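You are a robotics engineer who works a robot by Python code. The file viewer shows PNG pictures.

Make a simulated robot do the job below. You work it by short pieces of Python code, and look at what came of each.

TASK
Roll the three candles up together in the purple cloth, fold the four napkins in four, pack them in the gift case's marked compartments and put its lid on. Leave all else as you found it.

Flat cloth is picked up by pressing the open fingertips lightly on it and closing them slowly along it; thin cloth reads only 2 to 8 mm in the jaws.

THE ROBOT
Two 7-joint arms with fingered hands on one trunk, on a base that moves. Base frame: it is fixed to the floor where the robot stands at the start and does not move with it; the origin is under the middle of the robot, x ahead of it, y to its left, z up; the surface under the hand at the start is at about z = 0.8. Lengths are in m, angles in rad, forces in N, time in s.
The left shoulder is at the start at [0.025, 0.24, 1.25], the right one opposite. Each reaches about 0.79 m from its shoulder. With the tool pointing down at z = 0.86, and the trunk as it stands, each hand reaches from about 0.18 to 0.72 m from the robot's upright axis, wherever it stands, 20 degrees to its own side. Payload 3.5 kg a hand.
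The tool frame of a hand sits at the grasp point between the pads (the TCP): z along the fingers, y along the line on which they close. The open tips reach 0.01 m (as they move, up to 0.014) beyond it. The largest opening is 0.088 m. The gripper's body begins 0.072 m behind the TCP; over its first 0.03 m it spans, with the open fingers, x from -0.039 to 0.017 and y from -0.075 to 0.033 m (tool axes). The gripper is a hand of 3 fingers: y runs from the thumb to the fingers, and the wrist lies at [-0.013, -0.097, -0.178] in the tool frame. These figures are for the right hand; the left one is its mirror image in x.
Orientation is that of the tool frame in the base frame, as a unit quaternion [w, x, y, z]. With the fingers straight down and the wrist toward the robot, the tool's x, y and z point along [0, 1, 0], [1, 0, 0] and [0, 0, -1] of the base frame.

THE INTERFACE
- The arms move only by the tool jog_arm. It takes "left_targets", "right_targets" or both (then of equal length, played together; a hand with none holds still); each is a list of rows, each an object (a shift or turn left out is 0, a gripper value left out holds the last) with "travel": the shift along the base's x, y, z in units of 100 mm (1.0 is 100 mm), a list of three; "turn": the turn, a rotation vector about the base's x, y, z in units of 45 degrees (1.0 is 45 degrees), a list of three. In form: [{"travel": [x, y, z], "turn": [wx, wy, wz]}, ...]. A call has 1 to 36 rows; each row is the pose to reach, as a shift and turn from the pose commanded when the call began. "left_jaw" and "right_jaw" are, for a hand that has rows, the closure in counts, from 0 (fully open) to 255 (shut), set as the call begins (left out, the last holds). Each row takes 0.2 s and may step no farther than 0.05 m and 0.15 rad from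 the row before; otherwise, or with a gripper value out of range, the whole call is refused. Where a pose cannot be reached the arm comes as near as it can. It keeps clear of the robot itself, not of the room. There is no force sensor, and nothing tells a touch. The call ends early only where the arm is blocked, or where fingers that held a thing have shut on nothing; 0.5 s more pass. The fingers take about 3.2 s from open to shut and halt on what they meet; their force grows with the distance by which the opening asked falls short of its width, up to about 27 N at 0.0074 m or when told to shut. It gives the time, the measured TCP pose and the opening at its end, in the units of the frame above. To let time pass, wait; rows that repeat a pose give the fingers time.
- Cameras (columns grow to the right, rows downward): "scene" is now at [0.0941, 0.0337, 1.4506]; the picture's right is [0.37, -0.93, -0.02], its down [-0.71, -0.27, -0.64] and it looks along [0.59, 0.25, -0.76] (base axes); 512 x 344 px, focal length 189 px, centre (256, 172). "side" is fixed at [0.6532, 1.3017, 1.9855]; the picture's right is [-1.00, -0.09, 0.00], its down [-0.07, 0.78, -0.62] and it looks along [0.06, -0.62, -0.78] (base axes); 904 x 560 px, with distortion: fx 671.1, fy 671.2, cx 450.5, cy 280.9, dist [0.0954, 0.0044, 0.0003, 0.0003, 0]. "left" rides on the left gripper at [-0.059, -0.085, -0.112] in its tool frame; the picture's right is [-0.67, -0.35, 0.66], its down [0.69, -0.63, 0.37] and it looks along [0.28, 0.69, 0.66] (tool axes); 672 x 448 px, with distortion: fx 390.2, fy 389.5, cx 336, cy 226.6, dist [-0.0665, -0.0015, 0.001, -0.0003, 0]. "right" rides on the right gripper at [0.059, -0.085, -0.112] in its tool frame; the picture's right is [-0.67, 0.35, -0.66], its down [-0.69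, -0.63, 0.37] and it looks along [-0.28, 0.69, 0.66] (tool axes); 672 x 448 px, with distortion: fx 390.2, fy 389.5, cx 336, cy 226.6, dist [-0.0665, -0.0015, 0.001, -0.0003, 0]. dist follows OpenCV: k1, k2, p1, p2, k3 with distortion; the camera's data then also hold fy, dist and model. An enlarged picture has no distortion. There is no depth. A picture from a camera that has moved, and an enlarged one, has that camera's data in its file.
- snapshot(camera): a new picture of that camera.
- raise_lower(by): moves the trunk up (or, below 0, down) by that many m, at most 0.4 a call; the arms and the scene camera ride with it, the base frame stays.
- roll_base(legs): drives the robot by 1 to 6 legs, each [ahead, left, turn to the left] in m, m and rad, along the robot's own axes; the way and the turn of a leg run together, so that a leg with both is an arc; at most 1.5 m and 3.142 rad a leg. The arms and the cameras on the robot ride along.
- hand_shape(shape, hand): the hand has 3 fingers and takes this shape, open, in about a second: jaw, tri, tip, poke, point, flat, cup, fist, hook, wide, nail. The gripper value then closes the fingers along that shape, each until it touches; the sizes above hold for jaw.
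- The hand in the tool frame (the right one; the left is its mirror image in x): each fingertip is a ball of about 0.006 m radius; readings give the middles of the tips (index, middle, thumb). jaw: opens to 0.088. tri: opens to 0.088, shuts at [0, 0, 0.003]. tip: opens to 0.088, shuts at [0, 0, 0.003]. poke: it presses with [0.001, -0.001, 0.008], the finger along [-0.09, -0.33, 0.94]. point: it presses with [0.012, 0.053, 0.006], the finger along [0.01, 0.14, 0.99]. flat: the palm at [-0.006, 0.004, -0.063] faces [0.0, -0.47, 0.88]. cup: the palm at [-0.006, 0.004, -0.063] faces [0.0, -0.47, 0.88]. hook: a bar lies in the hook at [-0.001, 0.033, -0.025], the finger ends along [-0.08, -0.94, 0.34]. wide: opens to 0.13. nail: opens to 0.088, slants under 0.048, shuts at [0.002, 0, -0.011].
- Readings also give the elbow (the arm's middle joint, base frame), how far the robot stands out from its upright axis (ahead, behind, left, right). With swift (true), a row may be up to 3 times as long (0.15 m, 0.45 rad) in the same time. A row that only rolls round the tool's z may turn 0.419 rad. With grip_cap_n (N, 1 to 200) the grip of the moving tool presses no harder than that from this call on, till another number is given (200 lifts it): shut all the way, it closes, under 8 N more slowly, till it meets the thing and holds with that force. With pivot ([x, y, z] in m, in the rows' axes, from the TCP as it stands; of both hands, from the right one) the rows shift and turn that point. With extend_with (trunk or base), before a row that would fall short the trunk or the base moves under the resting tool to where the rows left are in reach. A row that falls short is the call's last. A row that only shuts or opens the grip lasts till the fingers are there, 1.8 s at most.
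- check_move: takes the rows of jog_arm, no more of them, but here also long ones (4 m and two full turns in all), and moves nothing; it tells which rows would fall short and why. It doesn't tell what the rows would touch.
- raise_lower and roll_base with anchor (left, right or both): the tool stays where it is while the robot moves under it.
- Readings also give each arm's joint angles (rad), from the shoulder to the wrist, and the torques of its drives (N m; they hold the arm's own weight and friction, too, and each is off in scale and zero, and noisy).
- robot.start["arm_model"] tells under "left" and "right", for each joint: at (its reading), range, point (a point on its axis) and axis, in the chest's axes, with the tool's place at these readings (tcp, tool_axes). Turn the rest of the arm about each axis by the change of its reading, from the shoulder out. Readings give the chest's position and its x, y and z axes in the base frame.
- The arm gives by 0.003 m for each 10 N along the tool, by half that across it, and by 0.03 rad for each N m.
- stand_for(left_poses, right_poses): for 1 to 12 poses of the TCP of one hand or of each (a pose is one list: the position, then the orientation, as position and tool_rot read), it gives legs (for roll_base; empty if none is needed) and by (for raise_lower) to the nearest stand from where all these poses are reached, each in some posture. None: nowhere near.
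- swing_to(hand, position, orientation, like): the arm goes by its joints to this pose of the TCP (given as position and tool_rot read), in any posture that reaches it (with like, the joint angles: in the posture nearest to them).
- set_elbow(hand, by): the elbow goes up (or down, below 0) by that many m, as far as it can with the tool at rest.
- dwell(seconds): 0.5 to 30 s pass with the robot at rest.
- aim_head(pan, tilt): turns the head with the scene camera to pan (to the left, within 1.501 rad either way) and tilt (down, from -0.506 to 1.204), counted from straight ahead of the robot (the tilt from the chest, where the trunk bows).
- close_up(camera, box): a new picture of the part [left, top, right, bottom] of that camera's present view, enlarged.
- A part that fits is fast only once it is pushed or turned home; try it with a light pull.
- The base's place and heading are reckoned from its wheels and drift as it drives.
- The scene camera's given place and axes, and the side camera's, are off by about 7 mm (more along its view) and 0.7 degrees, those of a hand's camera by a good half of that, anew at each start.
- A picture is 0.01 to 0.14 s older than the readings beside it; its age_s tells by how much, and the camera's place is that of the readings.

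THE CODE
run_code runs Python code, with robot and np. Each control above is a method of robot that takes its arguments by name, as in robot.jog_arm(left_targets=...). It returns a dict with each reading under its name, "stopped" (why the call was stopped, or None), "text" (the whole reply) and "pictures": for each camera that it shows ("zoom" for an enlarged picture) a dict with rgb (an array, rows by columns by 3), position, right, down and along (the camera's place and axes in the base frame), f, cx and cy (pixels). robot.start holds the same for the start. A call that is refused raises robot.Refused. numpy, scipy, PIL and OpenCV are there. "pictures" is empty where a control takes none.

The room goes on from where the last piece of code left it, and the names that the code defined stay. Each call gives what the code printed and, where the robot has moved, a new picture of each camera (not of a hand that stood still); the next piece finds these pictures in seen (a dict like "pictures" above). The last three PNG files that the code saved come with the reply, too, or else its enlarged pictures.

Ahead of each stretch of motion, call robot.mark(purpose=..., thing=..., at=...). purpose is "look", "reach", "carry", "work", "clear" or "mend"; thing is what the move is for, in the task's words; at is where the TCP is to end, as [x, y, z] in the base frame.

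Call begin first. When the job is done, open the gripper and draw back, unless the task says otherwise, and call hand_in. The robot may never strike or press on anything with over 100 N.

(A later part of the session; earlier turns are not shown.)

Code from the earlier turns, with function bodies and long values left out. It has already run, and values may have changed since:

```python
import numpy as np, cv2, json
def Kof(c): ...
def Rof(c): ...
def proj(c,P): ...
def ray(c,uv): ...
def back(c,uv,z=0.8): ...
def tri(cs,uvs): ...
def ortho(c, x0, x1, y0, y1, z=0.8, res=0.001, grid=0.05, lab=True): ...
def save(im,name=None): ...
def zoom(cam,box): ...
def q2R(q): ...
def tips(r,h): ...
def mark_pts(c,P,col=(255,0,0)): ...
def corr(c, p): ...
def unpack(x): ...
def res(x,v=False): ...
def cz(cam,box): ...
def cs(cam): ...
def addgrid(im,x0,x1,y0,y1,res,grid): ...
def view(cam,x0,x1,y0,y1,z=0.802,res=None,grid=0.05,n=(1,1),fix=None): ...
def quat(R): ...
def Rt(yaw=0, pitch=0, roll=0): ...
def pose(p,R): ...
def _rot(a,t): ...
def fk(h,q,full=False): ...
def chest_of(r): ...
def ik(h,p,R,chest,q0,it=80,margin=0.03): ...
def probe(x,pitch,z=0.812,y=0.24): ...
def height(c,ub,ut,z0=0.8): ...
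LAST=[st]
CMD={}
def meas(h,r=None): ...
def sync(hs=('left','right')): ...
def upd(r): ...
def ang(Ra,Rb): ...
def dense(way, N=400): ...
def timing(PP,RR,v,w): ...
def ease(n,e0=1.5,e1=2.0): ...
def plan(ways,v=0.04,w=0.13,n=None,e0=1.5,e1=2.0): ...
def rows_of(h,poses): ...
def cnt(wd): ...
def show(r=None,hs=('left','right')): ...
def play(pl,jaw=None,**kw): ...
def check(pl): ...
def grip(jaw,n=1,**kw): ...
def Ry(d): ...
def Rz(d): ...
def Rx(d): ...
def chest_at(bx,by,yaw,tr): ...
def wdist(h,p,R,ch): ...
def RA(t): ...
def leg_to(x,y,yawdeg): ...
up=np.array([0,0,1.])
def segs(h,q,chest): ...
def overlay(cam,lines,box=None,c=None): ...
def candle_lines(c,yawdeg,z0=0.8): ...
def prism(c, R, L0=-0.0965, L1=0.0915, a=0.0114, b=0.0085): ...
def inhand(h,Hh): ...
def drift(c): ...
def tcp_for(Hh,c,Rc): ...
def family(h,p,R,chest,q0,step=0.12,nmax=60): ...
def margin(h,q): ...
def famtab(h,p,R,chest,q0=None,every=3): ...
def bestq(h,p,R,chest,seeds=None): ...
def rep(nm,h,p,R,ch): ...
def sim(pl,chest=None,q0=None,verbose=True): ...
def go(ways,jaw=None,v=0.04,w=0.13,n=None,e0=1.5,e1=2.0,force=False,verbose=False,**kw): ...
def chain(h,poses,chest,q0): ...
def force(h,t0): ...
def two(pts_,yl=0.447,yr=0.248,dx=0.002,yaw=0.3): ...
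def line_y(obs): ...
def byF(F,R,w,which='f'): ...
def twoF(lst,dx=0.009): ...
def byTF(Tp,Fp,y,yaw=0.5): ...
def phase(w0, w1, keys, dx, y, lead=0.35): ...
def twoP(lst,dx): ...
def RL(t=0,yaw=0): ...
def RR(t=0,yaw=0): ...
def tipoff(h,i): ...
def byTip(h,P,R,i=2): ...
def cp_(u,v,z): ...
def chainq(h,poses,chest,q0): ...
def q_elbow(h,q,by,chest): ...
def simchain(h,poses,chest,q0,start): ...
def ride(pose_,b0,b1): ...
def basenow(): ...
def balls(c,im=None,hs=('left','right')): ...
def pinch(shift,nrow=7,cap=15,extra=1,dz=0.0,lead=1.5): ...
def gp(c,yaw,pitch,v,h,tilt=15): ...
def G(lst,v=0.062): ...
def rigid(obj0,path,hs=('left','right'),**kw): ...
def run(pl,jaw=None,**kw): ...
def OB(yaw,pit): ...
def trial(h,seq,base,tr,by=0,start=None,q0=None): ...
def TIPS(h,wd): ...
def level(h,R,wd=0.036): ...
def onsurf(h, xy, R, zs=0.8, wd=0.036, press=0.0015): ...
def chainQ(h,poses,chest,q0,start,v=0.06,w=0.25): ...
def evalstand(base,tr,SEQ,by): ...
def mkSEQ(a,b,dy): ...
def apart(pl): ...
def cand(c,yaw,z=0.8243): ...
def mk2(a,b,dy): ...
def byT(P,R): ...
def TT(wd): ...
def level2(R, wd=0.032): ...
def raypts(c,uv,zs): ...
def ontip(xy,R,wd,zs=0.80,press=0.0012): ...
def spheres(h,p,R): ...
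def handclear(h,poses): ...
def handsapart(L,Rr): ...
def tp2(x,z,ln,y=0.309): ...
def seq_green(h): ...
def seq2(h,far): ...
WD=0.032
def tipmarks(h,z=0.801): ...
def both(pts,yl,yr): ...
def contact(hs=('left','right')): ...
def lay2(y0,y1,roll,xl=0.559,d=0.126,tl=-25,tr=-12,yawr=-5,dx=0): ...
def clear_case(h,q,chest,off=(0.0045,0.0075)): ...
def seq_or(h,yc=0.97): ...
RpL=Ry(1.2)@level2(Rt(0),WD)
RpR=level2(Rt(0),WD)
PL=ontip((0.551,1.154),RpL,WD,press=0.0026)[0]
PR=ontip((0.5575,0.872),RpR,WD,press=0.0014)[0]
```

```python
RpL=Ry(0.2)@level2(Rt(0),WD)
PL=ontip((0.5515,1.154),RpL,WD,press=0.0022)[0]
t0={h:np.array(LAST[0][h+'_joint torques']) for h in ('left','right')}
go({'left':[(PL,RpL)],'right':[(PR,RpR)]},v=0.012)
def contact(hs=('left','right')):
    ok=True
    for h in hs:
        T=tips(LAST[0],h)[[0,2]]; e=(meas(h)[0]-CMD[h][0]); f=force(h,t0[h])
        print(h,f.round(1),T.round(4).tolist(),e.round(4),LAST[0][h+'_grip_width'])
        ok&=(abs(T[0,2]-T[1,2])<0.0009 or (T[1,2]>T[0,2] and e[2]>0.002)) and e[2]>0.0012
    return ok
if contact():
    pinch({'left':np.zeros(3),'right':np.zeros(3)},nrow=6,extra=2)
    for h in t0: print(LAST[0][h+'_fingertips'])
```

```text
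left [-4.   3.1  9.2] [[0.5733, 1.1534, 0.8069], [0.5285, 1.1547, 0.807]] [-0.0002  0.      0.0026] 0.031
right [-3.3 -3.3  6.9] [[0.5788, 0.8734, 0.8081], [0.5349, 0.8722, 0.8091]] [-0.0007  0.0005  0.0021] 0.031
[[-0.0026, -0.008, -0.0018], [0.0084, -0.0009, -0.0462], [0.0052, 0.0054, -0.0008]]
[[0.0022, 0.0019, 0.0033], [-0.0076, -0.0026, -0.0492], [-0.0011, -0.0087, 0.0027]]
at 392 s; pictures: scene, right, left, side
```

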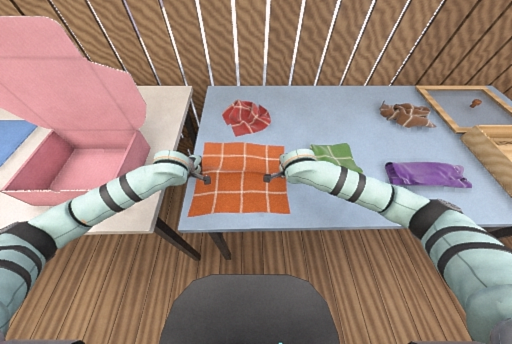

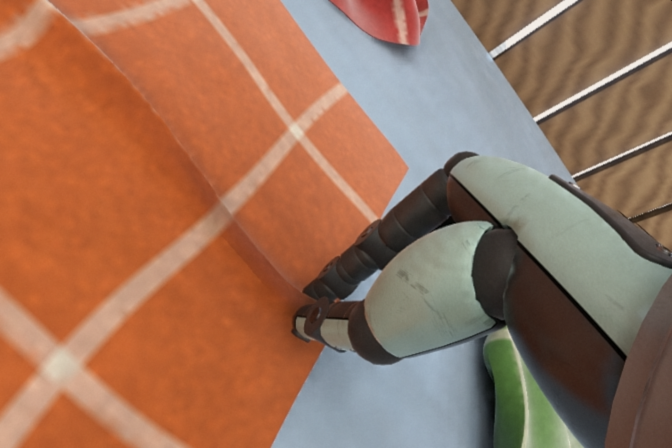

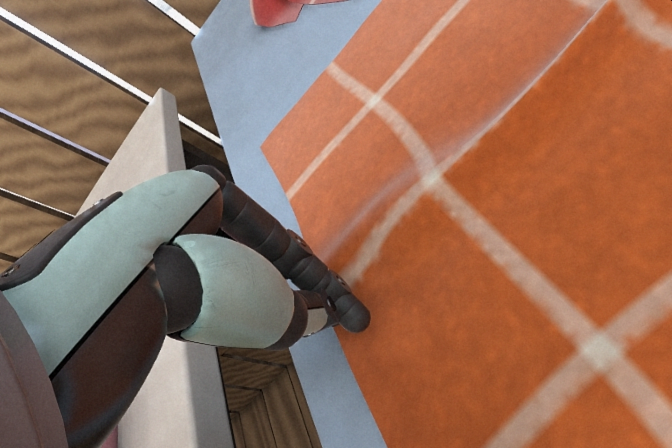

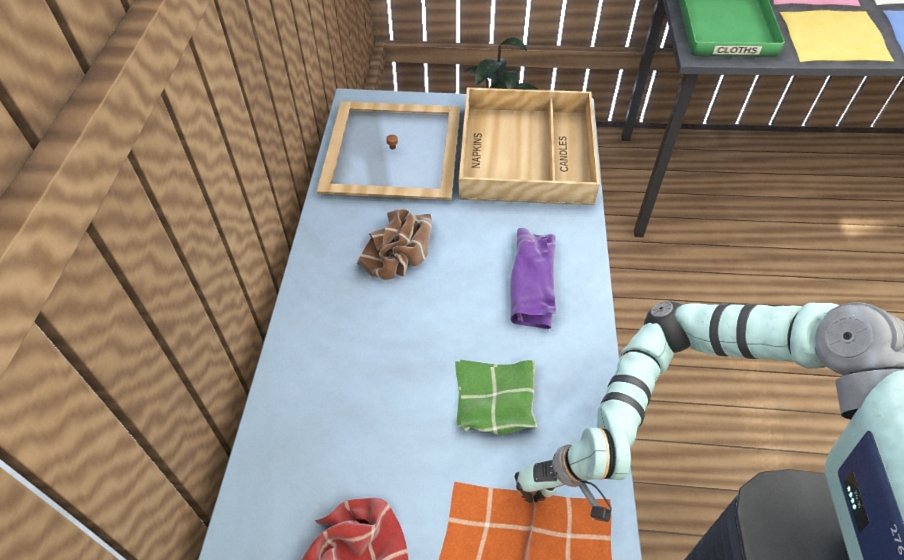

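```python
save(cz('left',[220,160,480,400])['rgb'])
save(view('scene',0.36,0.78,0.80,1.22,z=0.801,grid=0.02))
print(LAST[0]['text'] if 'text' in LAST[0] else '')
```

```text
clock: 391.9
left_position: [0.552, 1.1545, 0.8081]
left_tool_rot: [0.004, 0.707, 0.707, 0.002]
left_grip_width: 0.0
left_shape: tip
left_fingertips: [[-0.0026, -0.008, -0.0018], [0.0084, -0.0009, -0.0462], [0.0052, 0.0054, -0.0008]]
left_joint angles: [0.637, 0.801, -0.785, 1.955, 0.824, -1.574, 1.522]
left_joint torques: [6.03, 4.75, 6.77, 3.16, -0.23, 0.18, 0.0]
left_elbow: [0.28, 1.397, 0.977]
right_position: [0.5578, 0.8734, 0.8111]
right_tool_rot: [0.005, 0.706, 0.708, 0.004]
right_grip_width: 0.0
right_shape: tip
right_fingertips: [[0.0022, 0.0019, 0.0033], [-0.0076, -0.0026, -0.0492], [-0.0011, -0.0087, 0.0027]]
right_joint angles: [0.836, 0.653, -0.979, 1.861, 0.84, -1.677, 1.714]
right_joint torques: [6.14, 5.32, 3.46, 1.19, -0.05, -0.3, -0.02]
right_elbow: [0.326, 0.605, 0.984]
left joints allow a turn about the tool's z of: [5.061, -1.571]
right joints allow a turn about the tool's z of: [1.396, -5.061]
trunk travel left (down, up): [-0.238, 0.216]
robot x, y, heading: [0.0619, 0.977, -0.002]
stands out: [0.54, 0.25, 0.5, 0.44]
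chest position: [0.0695, 0.9778, 1.1615]
chest axes: [[0.9919, -0.0074, -0.1267], [0.0073, 1.0, -0.0006], [0.1267, -0.0003, 0.9919]]
head pan, tilt: [0.002, 0.848]
at 392 s; pictures: im296.png, im297.png
```

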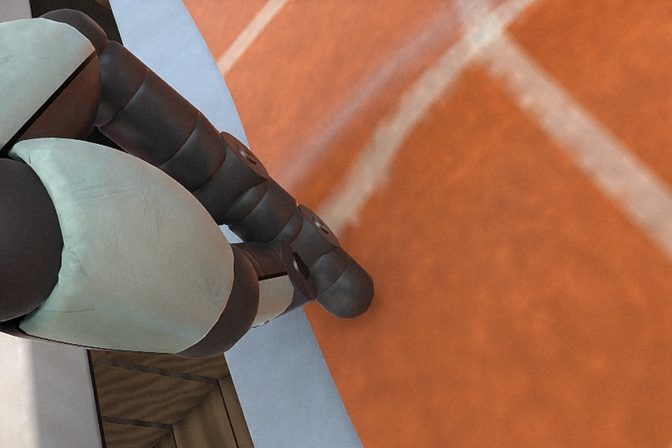

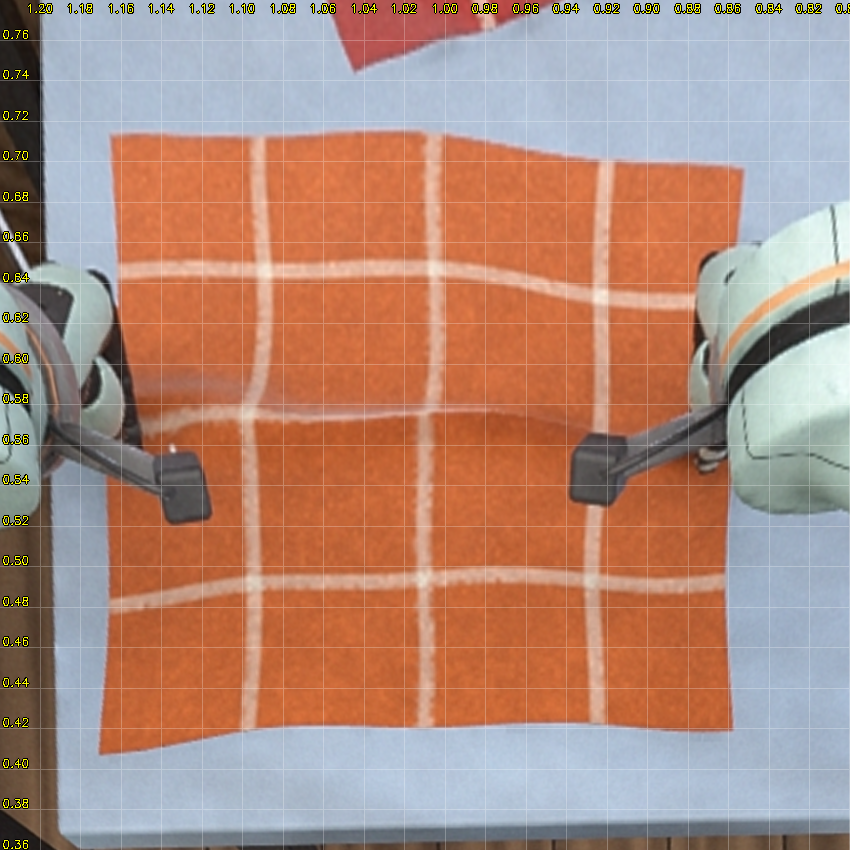

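```python
RpL=level('left',Rt(0),0.034)
PL=onsurf('left',(0.559,1.148),RpL,wd=0.034,press=0.0024)[0]
robot.mark(purpose='mend',thing='orange napkin',at=list(map(float,PL)))
go({'left':[(CMD['left'][0]+up*0.016,CMD['left'][1])]},v=0.02)
upd(robot.hand_shape(shape='jaw',hand='left'))
go({'left':[(PL+up*0.012,RpL)]},jaw={'left':0.034},n=8)
print(tips(LAST[0],'left').round(4),LAST[0]['left_grip_width'])
T=tips(LAST[0],'left'); save(overlay('left',[np.r_[t[:2],0.801] for t in T]))
```

```text
[[0.5815 1.1386 0.8166]
 [0.5817 1.1537 0.8169]
 [0.5346 1.1441 0.818 ]] 0.0331
at 397 s; pictures: scene, left, side, im298.png
```

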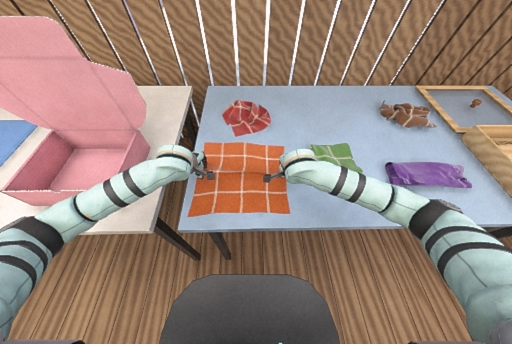

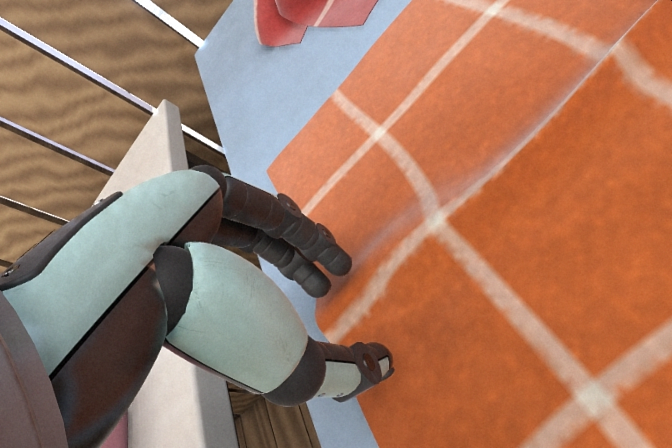

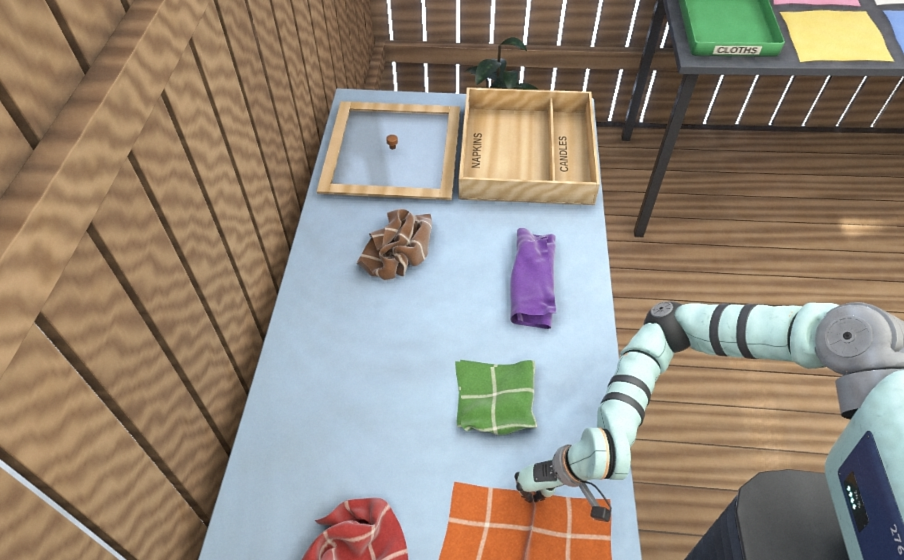

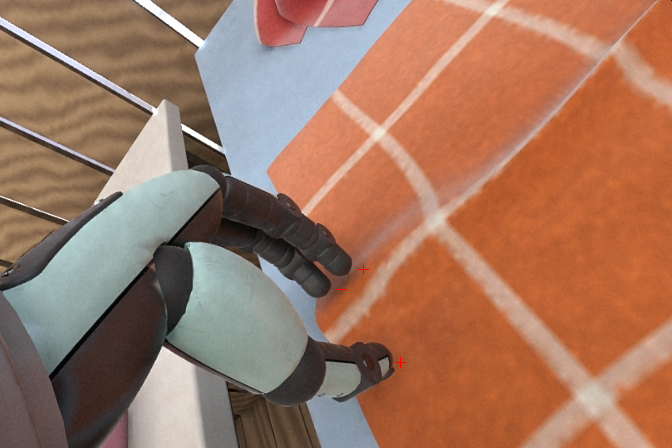

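```python
RpL=Ry(-1.0)@RpL; PL=onsurf('left',(0.560,1.148),RpL,wd=0.034,press=0.0018)[0]
t0={h:np.array(LAST[0][h+'_joint torques']) for h in ('left','right')}
go({'left':[(PL,RpL)]},v=0.012)
contact(['left']); print(tips(LAST[0],'left').round(4))
pinch({'left':np.zeros(3)},nrow=6,extra=2)
print(LAST[0]['left_fingertips'],LAST[0]['left_grip_width'])
save(view('scene',0.36,0.78,0.80,1.22,z=0.801,grid=0.02))
```

```text
left [-2.5  2.1  5.8] [[0.5823, 1.1383, 0.807], [0.5348, 1.143, 0.8081]] [-0.0008  0.0001  0.0018] 0.0335
[[0.5823 1.1383 0.807 ]
 [0.5825 1.1534 0.8073]
 [0.5348 1.143  0.8081]]
[[-0.0052, 0.0004, 0.0035], [0.0113, 0.0013, 0.003], [0.0016, -0.0105, 0.0025]] 0.0
at 401 s; pictures: scene, left, side, im299.png
```

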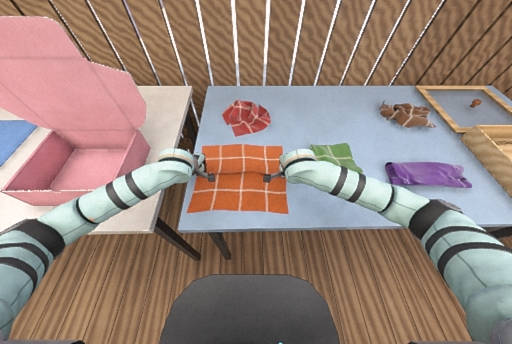

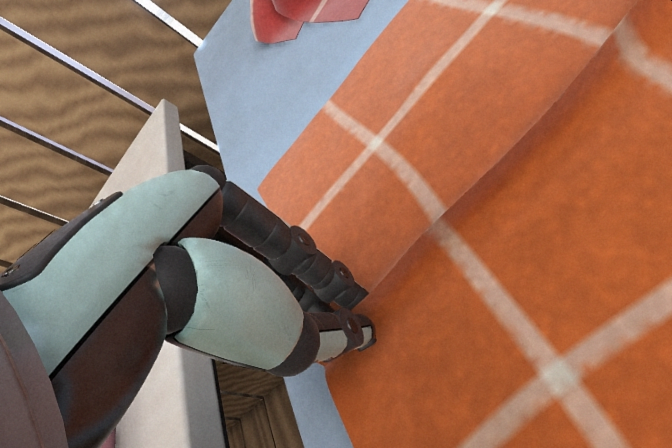

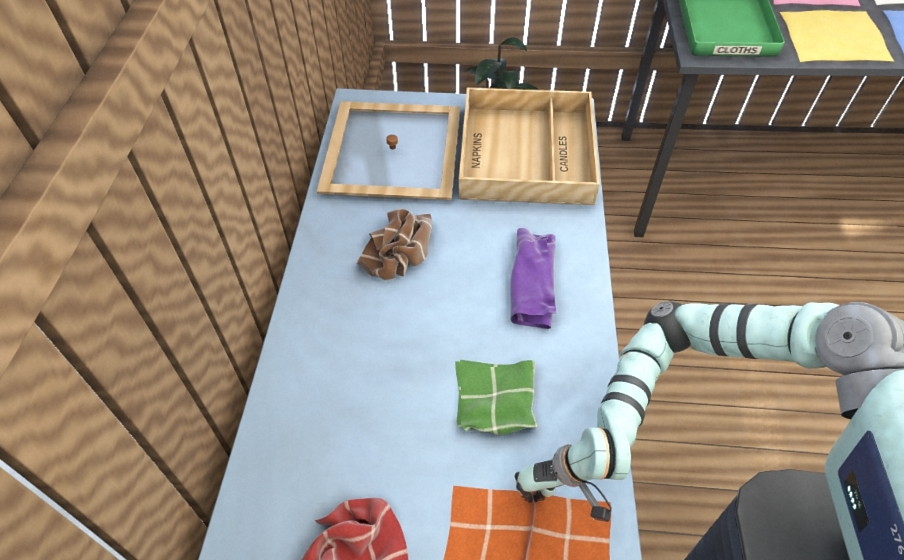

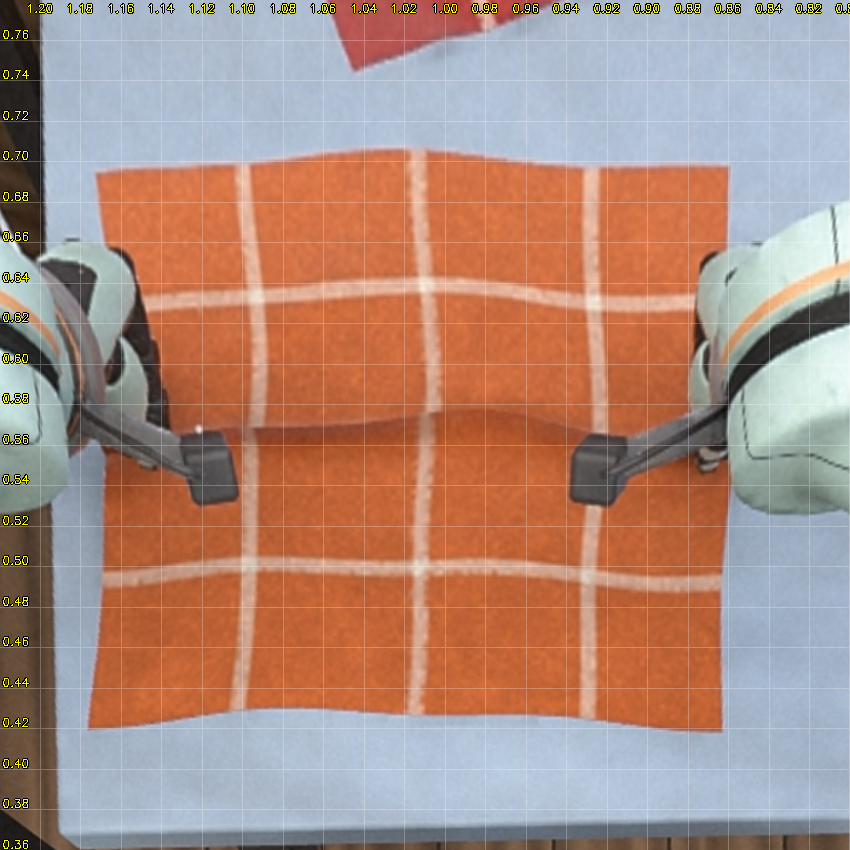

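```python
yl,yr=1.121,0.847
robot.mark(purpose='work',thing='orange napkin',at=[0.635,yl,0.818])
pl_=CMD['left'][0]; pr_=CMD['right'][0]
W1={'left':[((0.553,pl_[1],0.88),Rt(0,0)),((0.53,pl_[1]-0.005,0.955),Rt(0,3)),((0.455,yl,0.968),Rt(0,8))],'right':[((0.553,pr_[1],0.88),Rt(0,0)),((0.53,pr_[1]-0.006,0.955),Rt(0,3)),((0.455,yr,0.968),Rt(0,8))]}
W2=both([(0.492,0.938,2),(0.552,0.876,-10),(0.605,0.833,-18),(0.642,0.818,-22)],yl,yr)
ch=chest_of(LAST[0])
for h in W1:
    r=chainQ(h,W1[h],ch,LAST[0][h+'_joint angles'],CMD[h]); r2=chainQ(h,W2[h],ch,r['q'],r['end'])
    for r_ in (r,r2): print(h,'%.3f %.2f q%d cl%.2f q6 %.2f'%(r_['worst'],r_['mg'],r_['j'],r_['cl'],r_['q6']),r_['q'].round(2))
```

```text
left 0.009 0.03 q4 cl0.11 q6 1.63 [ 0.35 -0.37 -0.13  2.48  0.43 -2.41  0.74]
left 0.000 0.04 q2 cl0.14 q6 2.00 [ 0.89 -0.06  0.21  1.18  0.52 -2.    0.75]
right 0.004 0.03 q4 cl0.15 q6 1.72 [ 0.59  0.39 -0.49  2.48  1.36 -2.83  2.03]
right 0.000 0.09 q4 cl0.15 q6 1.85 [ 0.98  0.33 -0.51  1.14  1.13 -1.85  1.14]
at 401 s; pictures: none, as the robot has not moved
```

```python
W1={'left':[((0.553,pl_[1],0.88),Rt(0,0)),((0.54,pl_[1]-0.008,0.95),Rt(0,0)),((0.508,yl,0.966),Rt(0,0))],'right':[((0.553,pr_[1],0.88),Rt(0,0)),((0.54,pr_[1]-0.009,0.95),Rt(0,0)),((0.508,yr,0.966),Rt(0,0))]}
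W2=both([(0.543,0.938,-4),(0.600,0.876,-12),(0.652,0.833,-18),(0.688,0.818,-21)],yl,yr)
ok=True
for h in W1:
    r=chainQ(h,W1[h],ch,LAST[0][h+'_joint angles'],CMD[h]); r2=chainQ(h,W2[h],ch,r['q'],r['end'])
    for r_ in (r,r2): print(h,'%.3f %.2f q%d cl%.2f q6 %.2f'%(r_['worst'],r_['mg'],r_['j'],r_['cl'],r_['q6']),r_['q'].round(2)); ok&=r_['mg']>0.15 and r_['worst']<1e-3
if ok:
    robot.mark(purpose='work',thing='orange napkin',at=[0.688,yl,0.818])
    go(W1,v=0.035); show()
    save(cz('scene',[150,110,350,250])['rgb'])
```

```text
left 0.000 0.23 q4 cl0.11 q6 1.63 [ 0.91  0.85 -0.68  2.28  1.47 -2.23  1.99]
left 0.000 0.31 q4 cl0.12 q6 1.58 [ 1.15  0.39 -0.68  0.85  1.22 -1.58  0.98]
right 0.000 0.26 q4 cl0.19 q6 1.72 [ 1.    0.83 -0.77  2.25  1.47 -2.22  2.04]
right 0.000 0.34 q4 cl0.21 q6 1.54 [ 1.2   0.35 -0.75  0.79  1.24 -1.54  0.98]
left p [0.5083 1.1212 0.9661] err mm [0.3 0.2 0.1] ang 0.3 w 0.0 elb [0.339, 1.396, 1.05] q [0.942, 0.881, -0.709, 2.297, 1.478, -2.21, 2.016]
right p [0.5079 0.8473 0.966 ] err mm [-0.1  0.3  0. ] ang 0.3 w 0.0 elb [0.349, 0.566, 1.061] q [1.023, 0.855, -0.796, 2.272, 1.475, -2.197, 2.059]
t 402.9 base [0.0619, 0.977, -0.002] chest [0.0709, 0.9773, 1.1612] [0.9917, -0.0073, -0.1282] trunk [-0.238, 0.216]
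at 403 s; pictures: scene, right, left, side, im300.png
```

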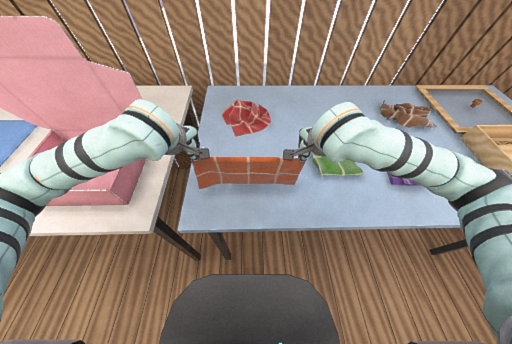

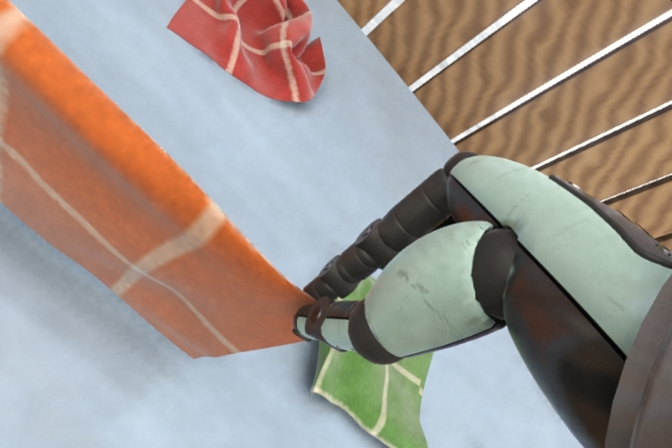

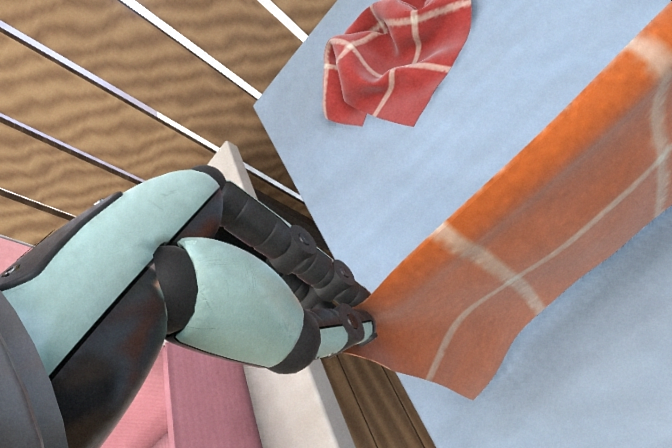

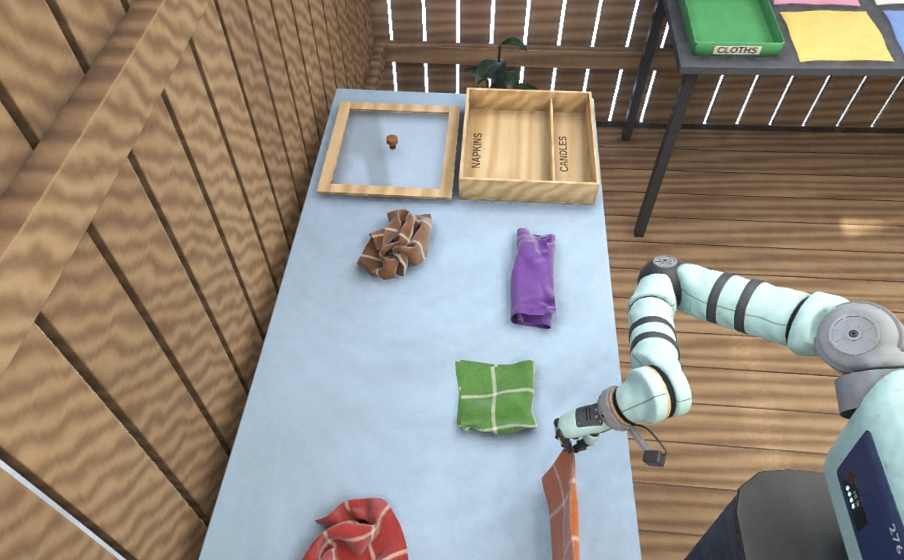

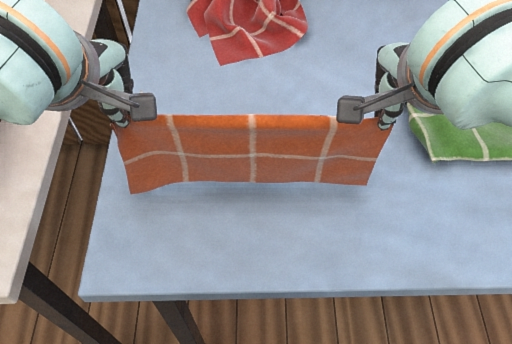

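```python
go(W2,v=0.03); show()
save(view('scene',0.48,0.76,0.78,1.19,z=0.802,grid=0.02))
```

```text
left p [0.6882 1.1206 0.8175] err mm [ 0.2 -0.4 -0.5] ang 0.3 w 0.0 elb [0.399, 1.257, 1.038] q [1.152, 0.417, -0.733, 0.895, 1.255, -1.585, 1.018]
right p [0.689  0.8474 0.8177] err mm [ 1.   0.4 -0.3] ang 0.3 w 0.0 elb [0.4, 0.708, 1.046] q [1.197, 0.379, -0.791, 0.841, 1.274, -1.545, 1.016]
t 407.6 base [0.0619, 0.977, -0.002] chest [0.0719, 0.977, 1.1613] [0.9916, -0.0073, -0.1289] trunk [-0.238, 0.216]
at 408 s; pictures: scene, right, left, side, im301.png
```

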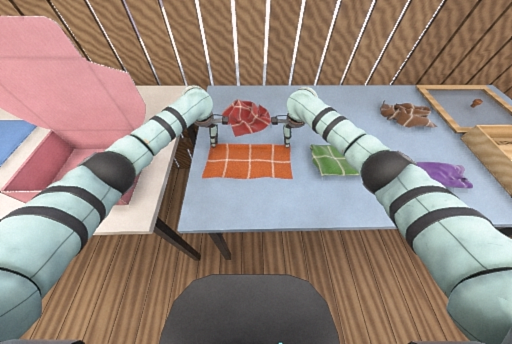

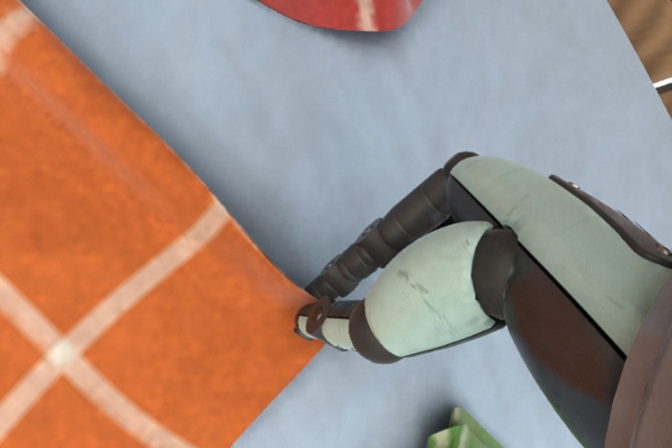

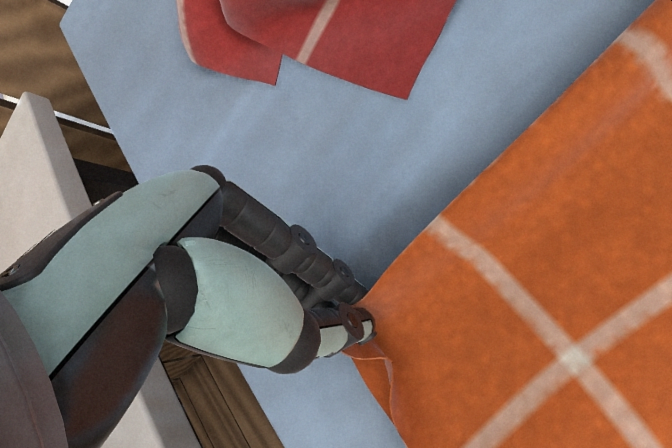

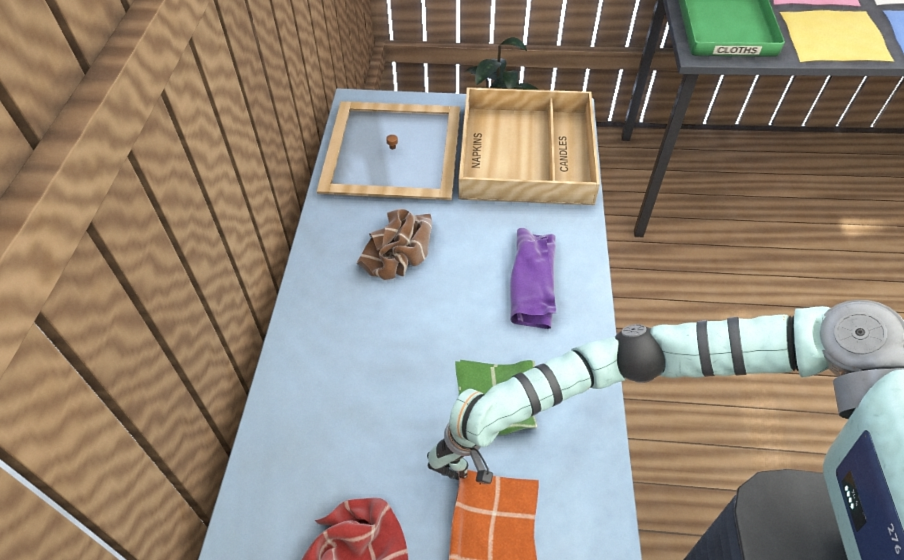

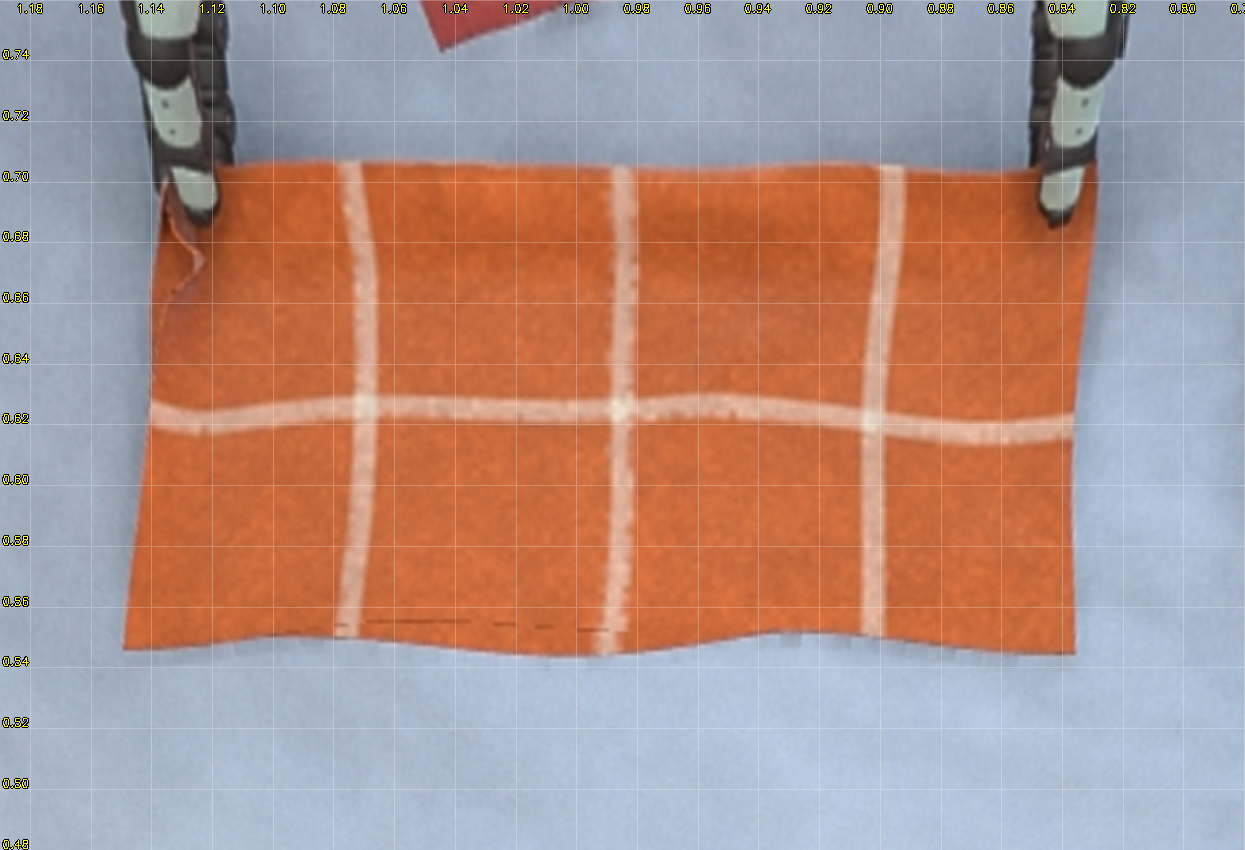

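```python
robot.mark(purpose='clear',thing='orange napkin',at=[0.69,1.121,0.87])
grip({'left':0.02,'right':0.02},n=2)
RL2=level('left',RL(-12,25),0.034); RR2=Rx(0.5)@level2(RR(-12))
PL=onsurf('left',(0.5585,0.992),RL2,zs=0.8005,wd=0.034,press=0.002)[0]; PR=ontip((0.680,0.983),RR2,WD,zs=0.801,press=0.002)[0]
robot.mark(purpose='reach',thing='orange napkin',at=list(map(float,PL)))
W={h:[(CMD[h][0]+[0.004,0,0.025],Rt(0,-20)),(CMD[h][0]+[-0.005,0,0.06],Rt(0,-12)),(P_+up*0.055,R_),(P_+up*0.022,R_)] for h,P_,R_ in (('left',PL,RL2),('right',PR,RR2))}
pl=plan(W); sim(pl); print(handsapart(pl['left'],pl['right']).min())
run(pl,jaw={'left':0.034,'right':WD})
show()
print(tips(LAST[0],'left').round(4)); print(tips(LAST[0],'right').round(4))
save(view('left',0.52,0.60,0.93,1.05,z=0.802,grid=0.01))
save(overlay('right',tipmarks('right',0.803)))
save(view('scene',0.48,0.76,0.78,1.19,z=0.802,grid=0.02))
```

```text
left OK rows 17 worst 0.0001 q [ 0.87  0.56 -0.89  1.74  1.1  -1.22  0.27] elbow [0.346 1.318 0.981] arm to case/table [0.105 0.183] limit 4 0.72 step 0.21
right OK rows 17 worst 0.0002 q [ 1.2   0.21 -0.69  0.72  1.69 -1.24 -0.9 ] elbow [0.401 0.753 1.036] arm to case/table [0.456 0.206] limit 2 0.62 step 0.26
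arms apart 0.091
0.043
left OK rows 17 worst 0.0001 q [ 0.87  0.56 -0.89  1.74  1.1  -1.22  0.27] elbow [0.346 1.318 0.981] arm to case/table [0.105 0.183] limit 4 0.72 step 0.21
right OK rows 17 worst 0.0002 q [ 1.2   0.21 -0.69  0.72  1.69 -1.24 -0.9 ] elbow [0.401 0.753 1.036] arm to case/table [0.456 0.206] limit 2 0.62 step 0.26
arms apart 0.091
left p [0.5604 0.9924 0.8314] err mm [ 0.3 -0.1 -0. ] ang 0.3 w 0.0346 elb [0.344, 1.319, 0.981] q [0.873, 0.559, -0.881, 1.74, 1.103, -1.227, 0.267]
right p [0.6797 0.984  0.8306] err mm [ 0.3  0.5 -0.4] ang 0.3 w 0.0331 elb [0.397, 0.753, 1.035] q [1.196, 0.213, -0.658, 0.735, 1.676, -1.262, -0.895]
t 412.6 base [0.0619, 0.977, -0.002] chest [0.0715, 0.9774, 1.1613] [0.9917, -0.0073, -0.1286] trunk [-0.238, 0.216]
[[0.5662 0.9697 0.8284]
 [0.5783 0.9756 0.8307]
 [0.5515 1.0136 0.8293]]
[[0.6804 1.0062 0.8282]
 [0.6772 0.9804 0.8713]
 [0.6801 0.9611 0.8283]]
at 413 s; pictures: scene, right, left, side, im302.png, im303.png, im304.png
```

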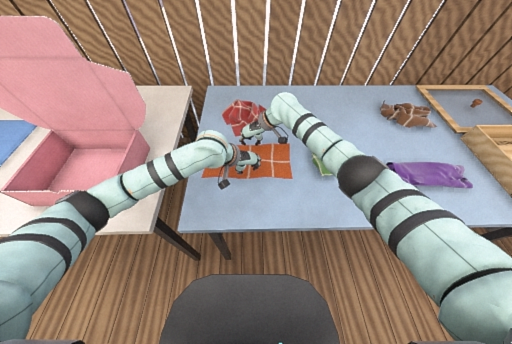

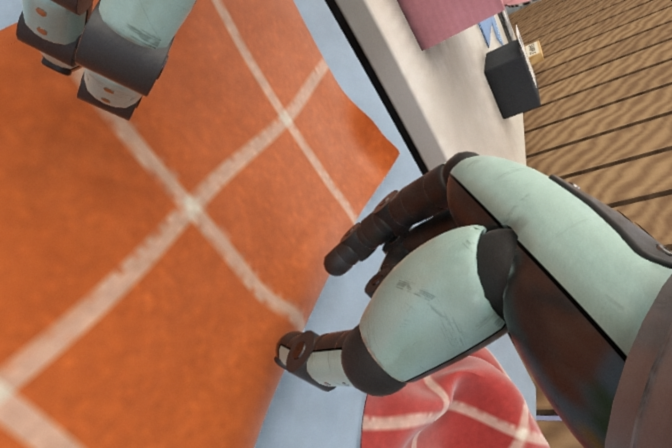

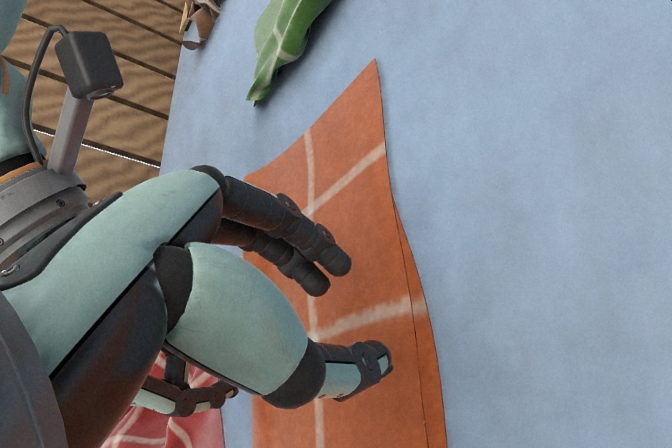

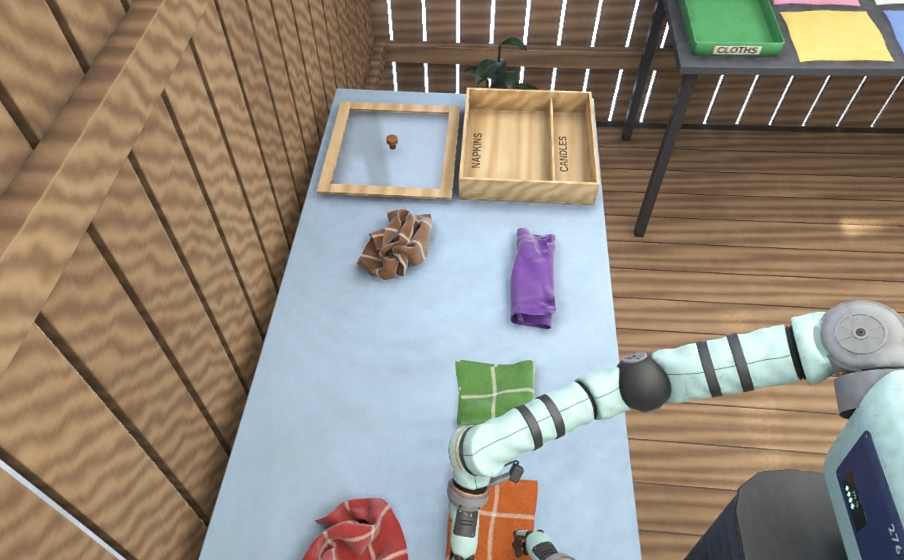

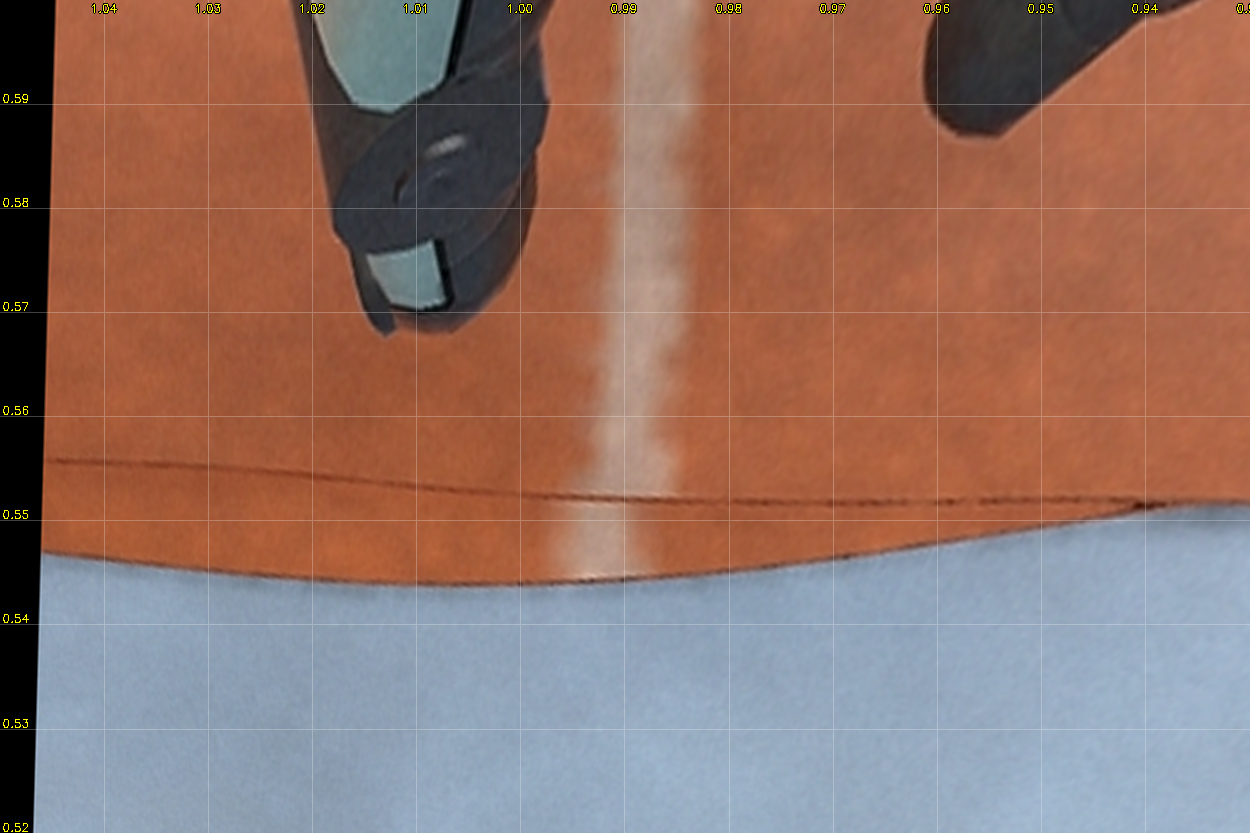

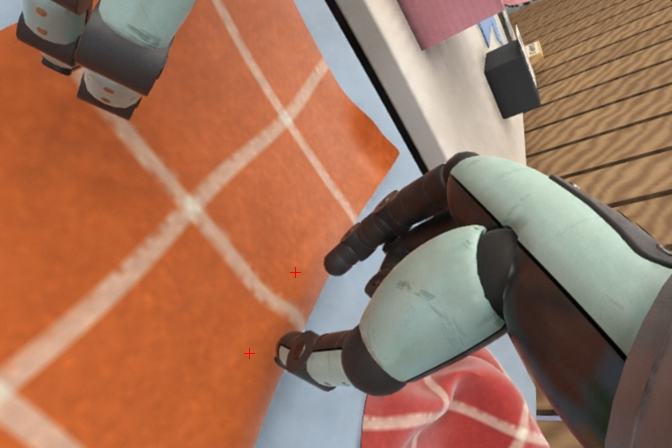

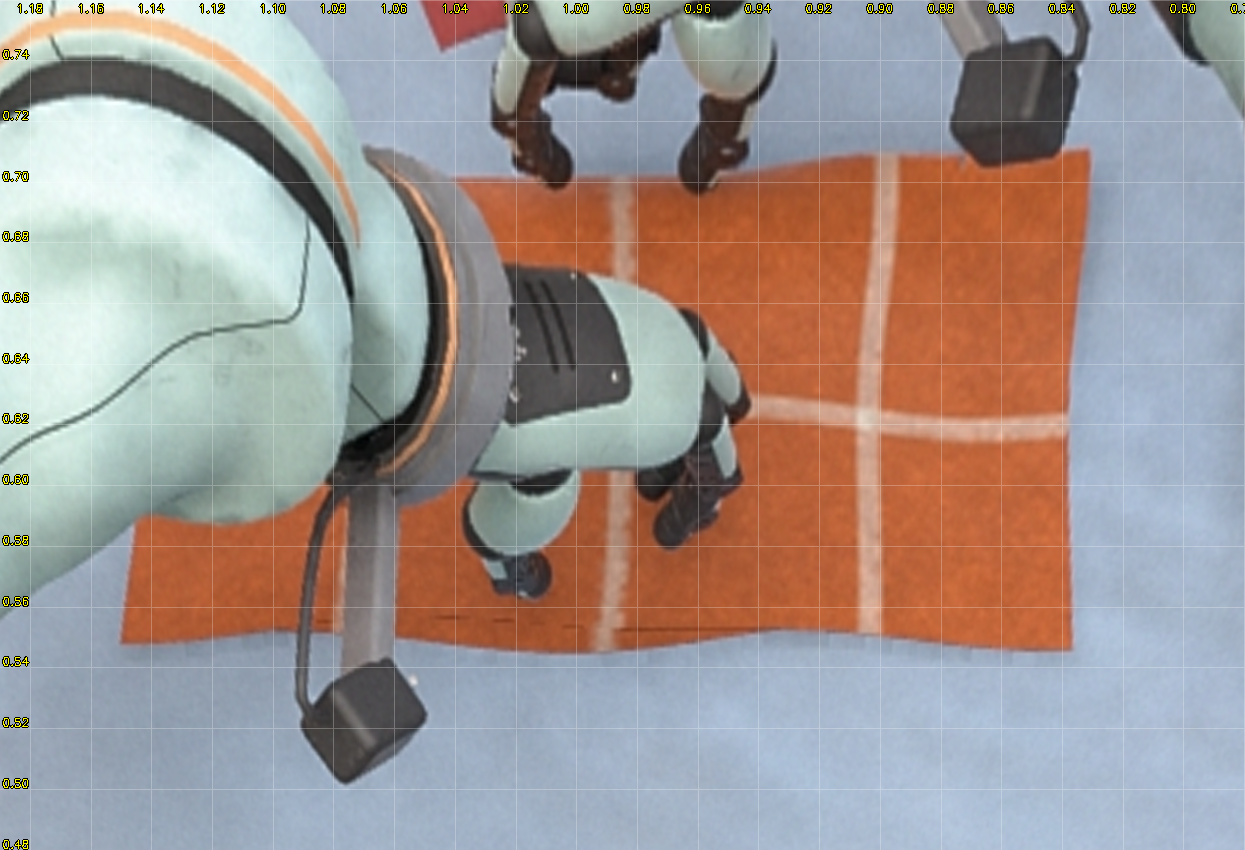

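```python
RL2=Rz(28)@Rx(-1.8)@Rz(-25)@RL2
Tt=np.array(LAST[0]['left_fingertips'])[2]
PL=np.array([0.5485,1.0145,0.8070-0.0020])-RL2@Tt
PR=ontip((0.681,0.9825),RR2,WD,zs=0.801,press=0.0016)[0]
robot.mark(purpose='reach',thing='orange napkin',at=list(map(float,PL)))
t0={h:np.array(LAST[0][h+'_joint torques']) for h in ('left','right')}
go({'left':[(PL+up*0.01,RL2),(PL,RL2)],'right':[(PR+up*0.01,RR2),(PR,RR2)]},v=0.012)
contact(); print(tips(LAST[0],'left').round(4))
save(cz('left',[290,230,470,410])['rgb'])
```

```text
left [-2.2  3.4  9.5] [[0.5647, 0.9715, 0.8088], [0.5482, 1.0153, 0.8089]] [-0.001  -0.0001  0.0034] 0.0338
right [-0.5 -1.7  4. ] [[0.6809, 1.0061, 0.8087], [0.6813, 0.9606, 0.8088]] [-0.0002  0.0009  0.0017] 0.0331
[[0.5647 0.9715 0.8088]
 [0.5765 0.9781 0.811 ]
 [0.5482 1.0153 0.8089]]
at 414 s; pictures: scene, right, left, side, im305.png
```

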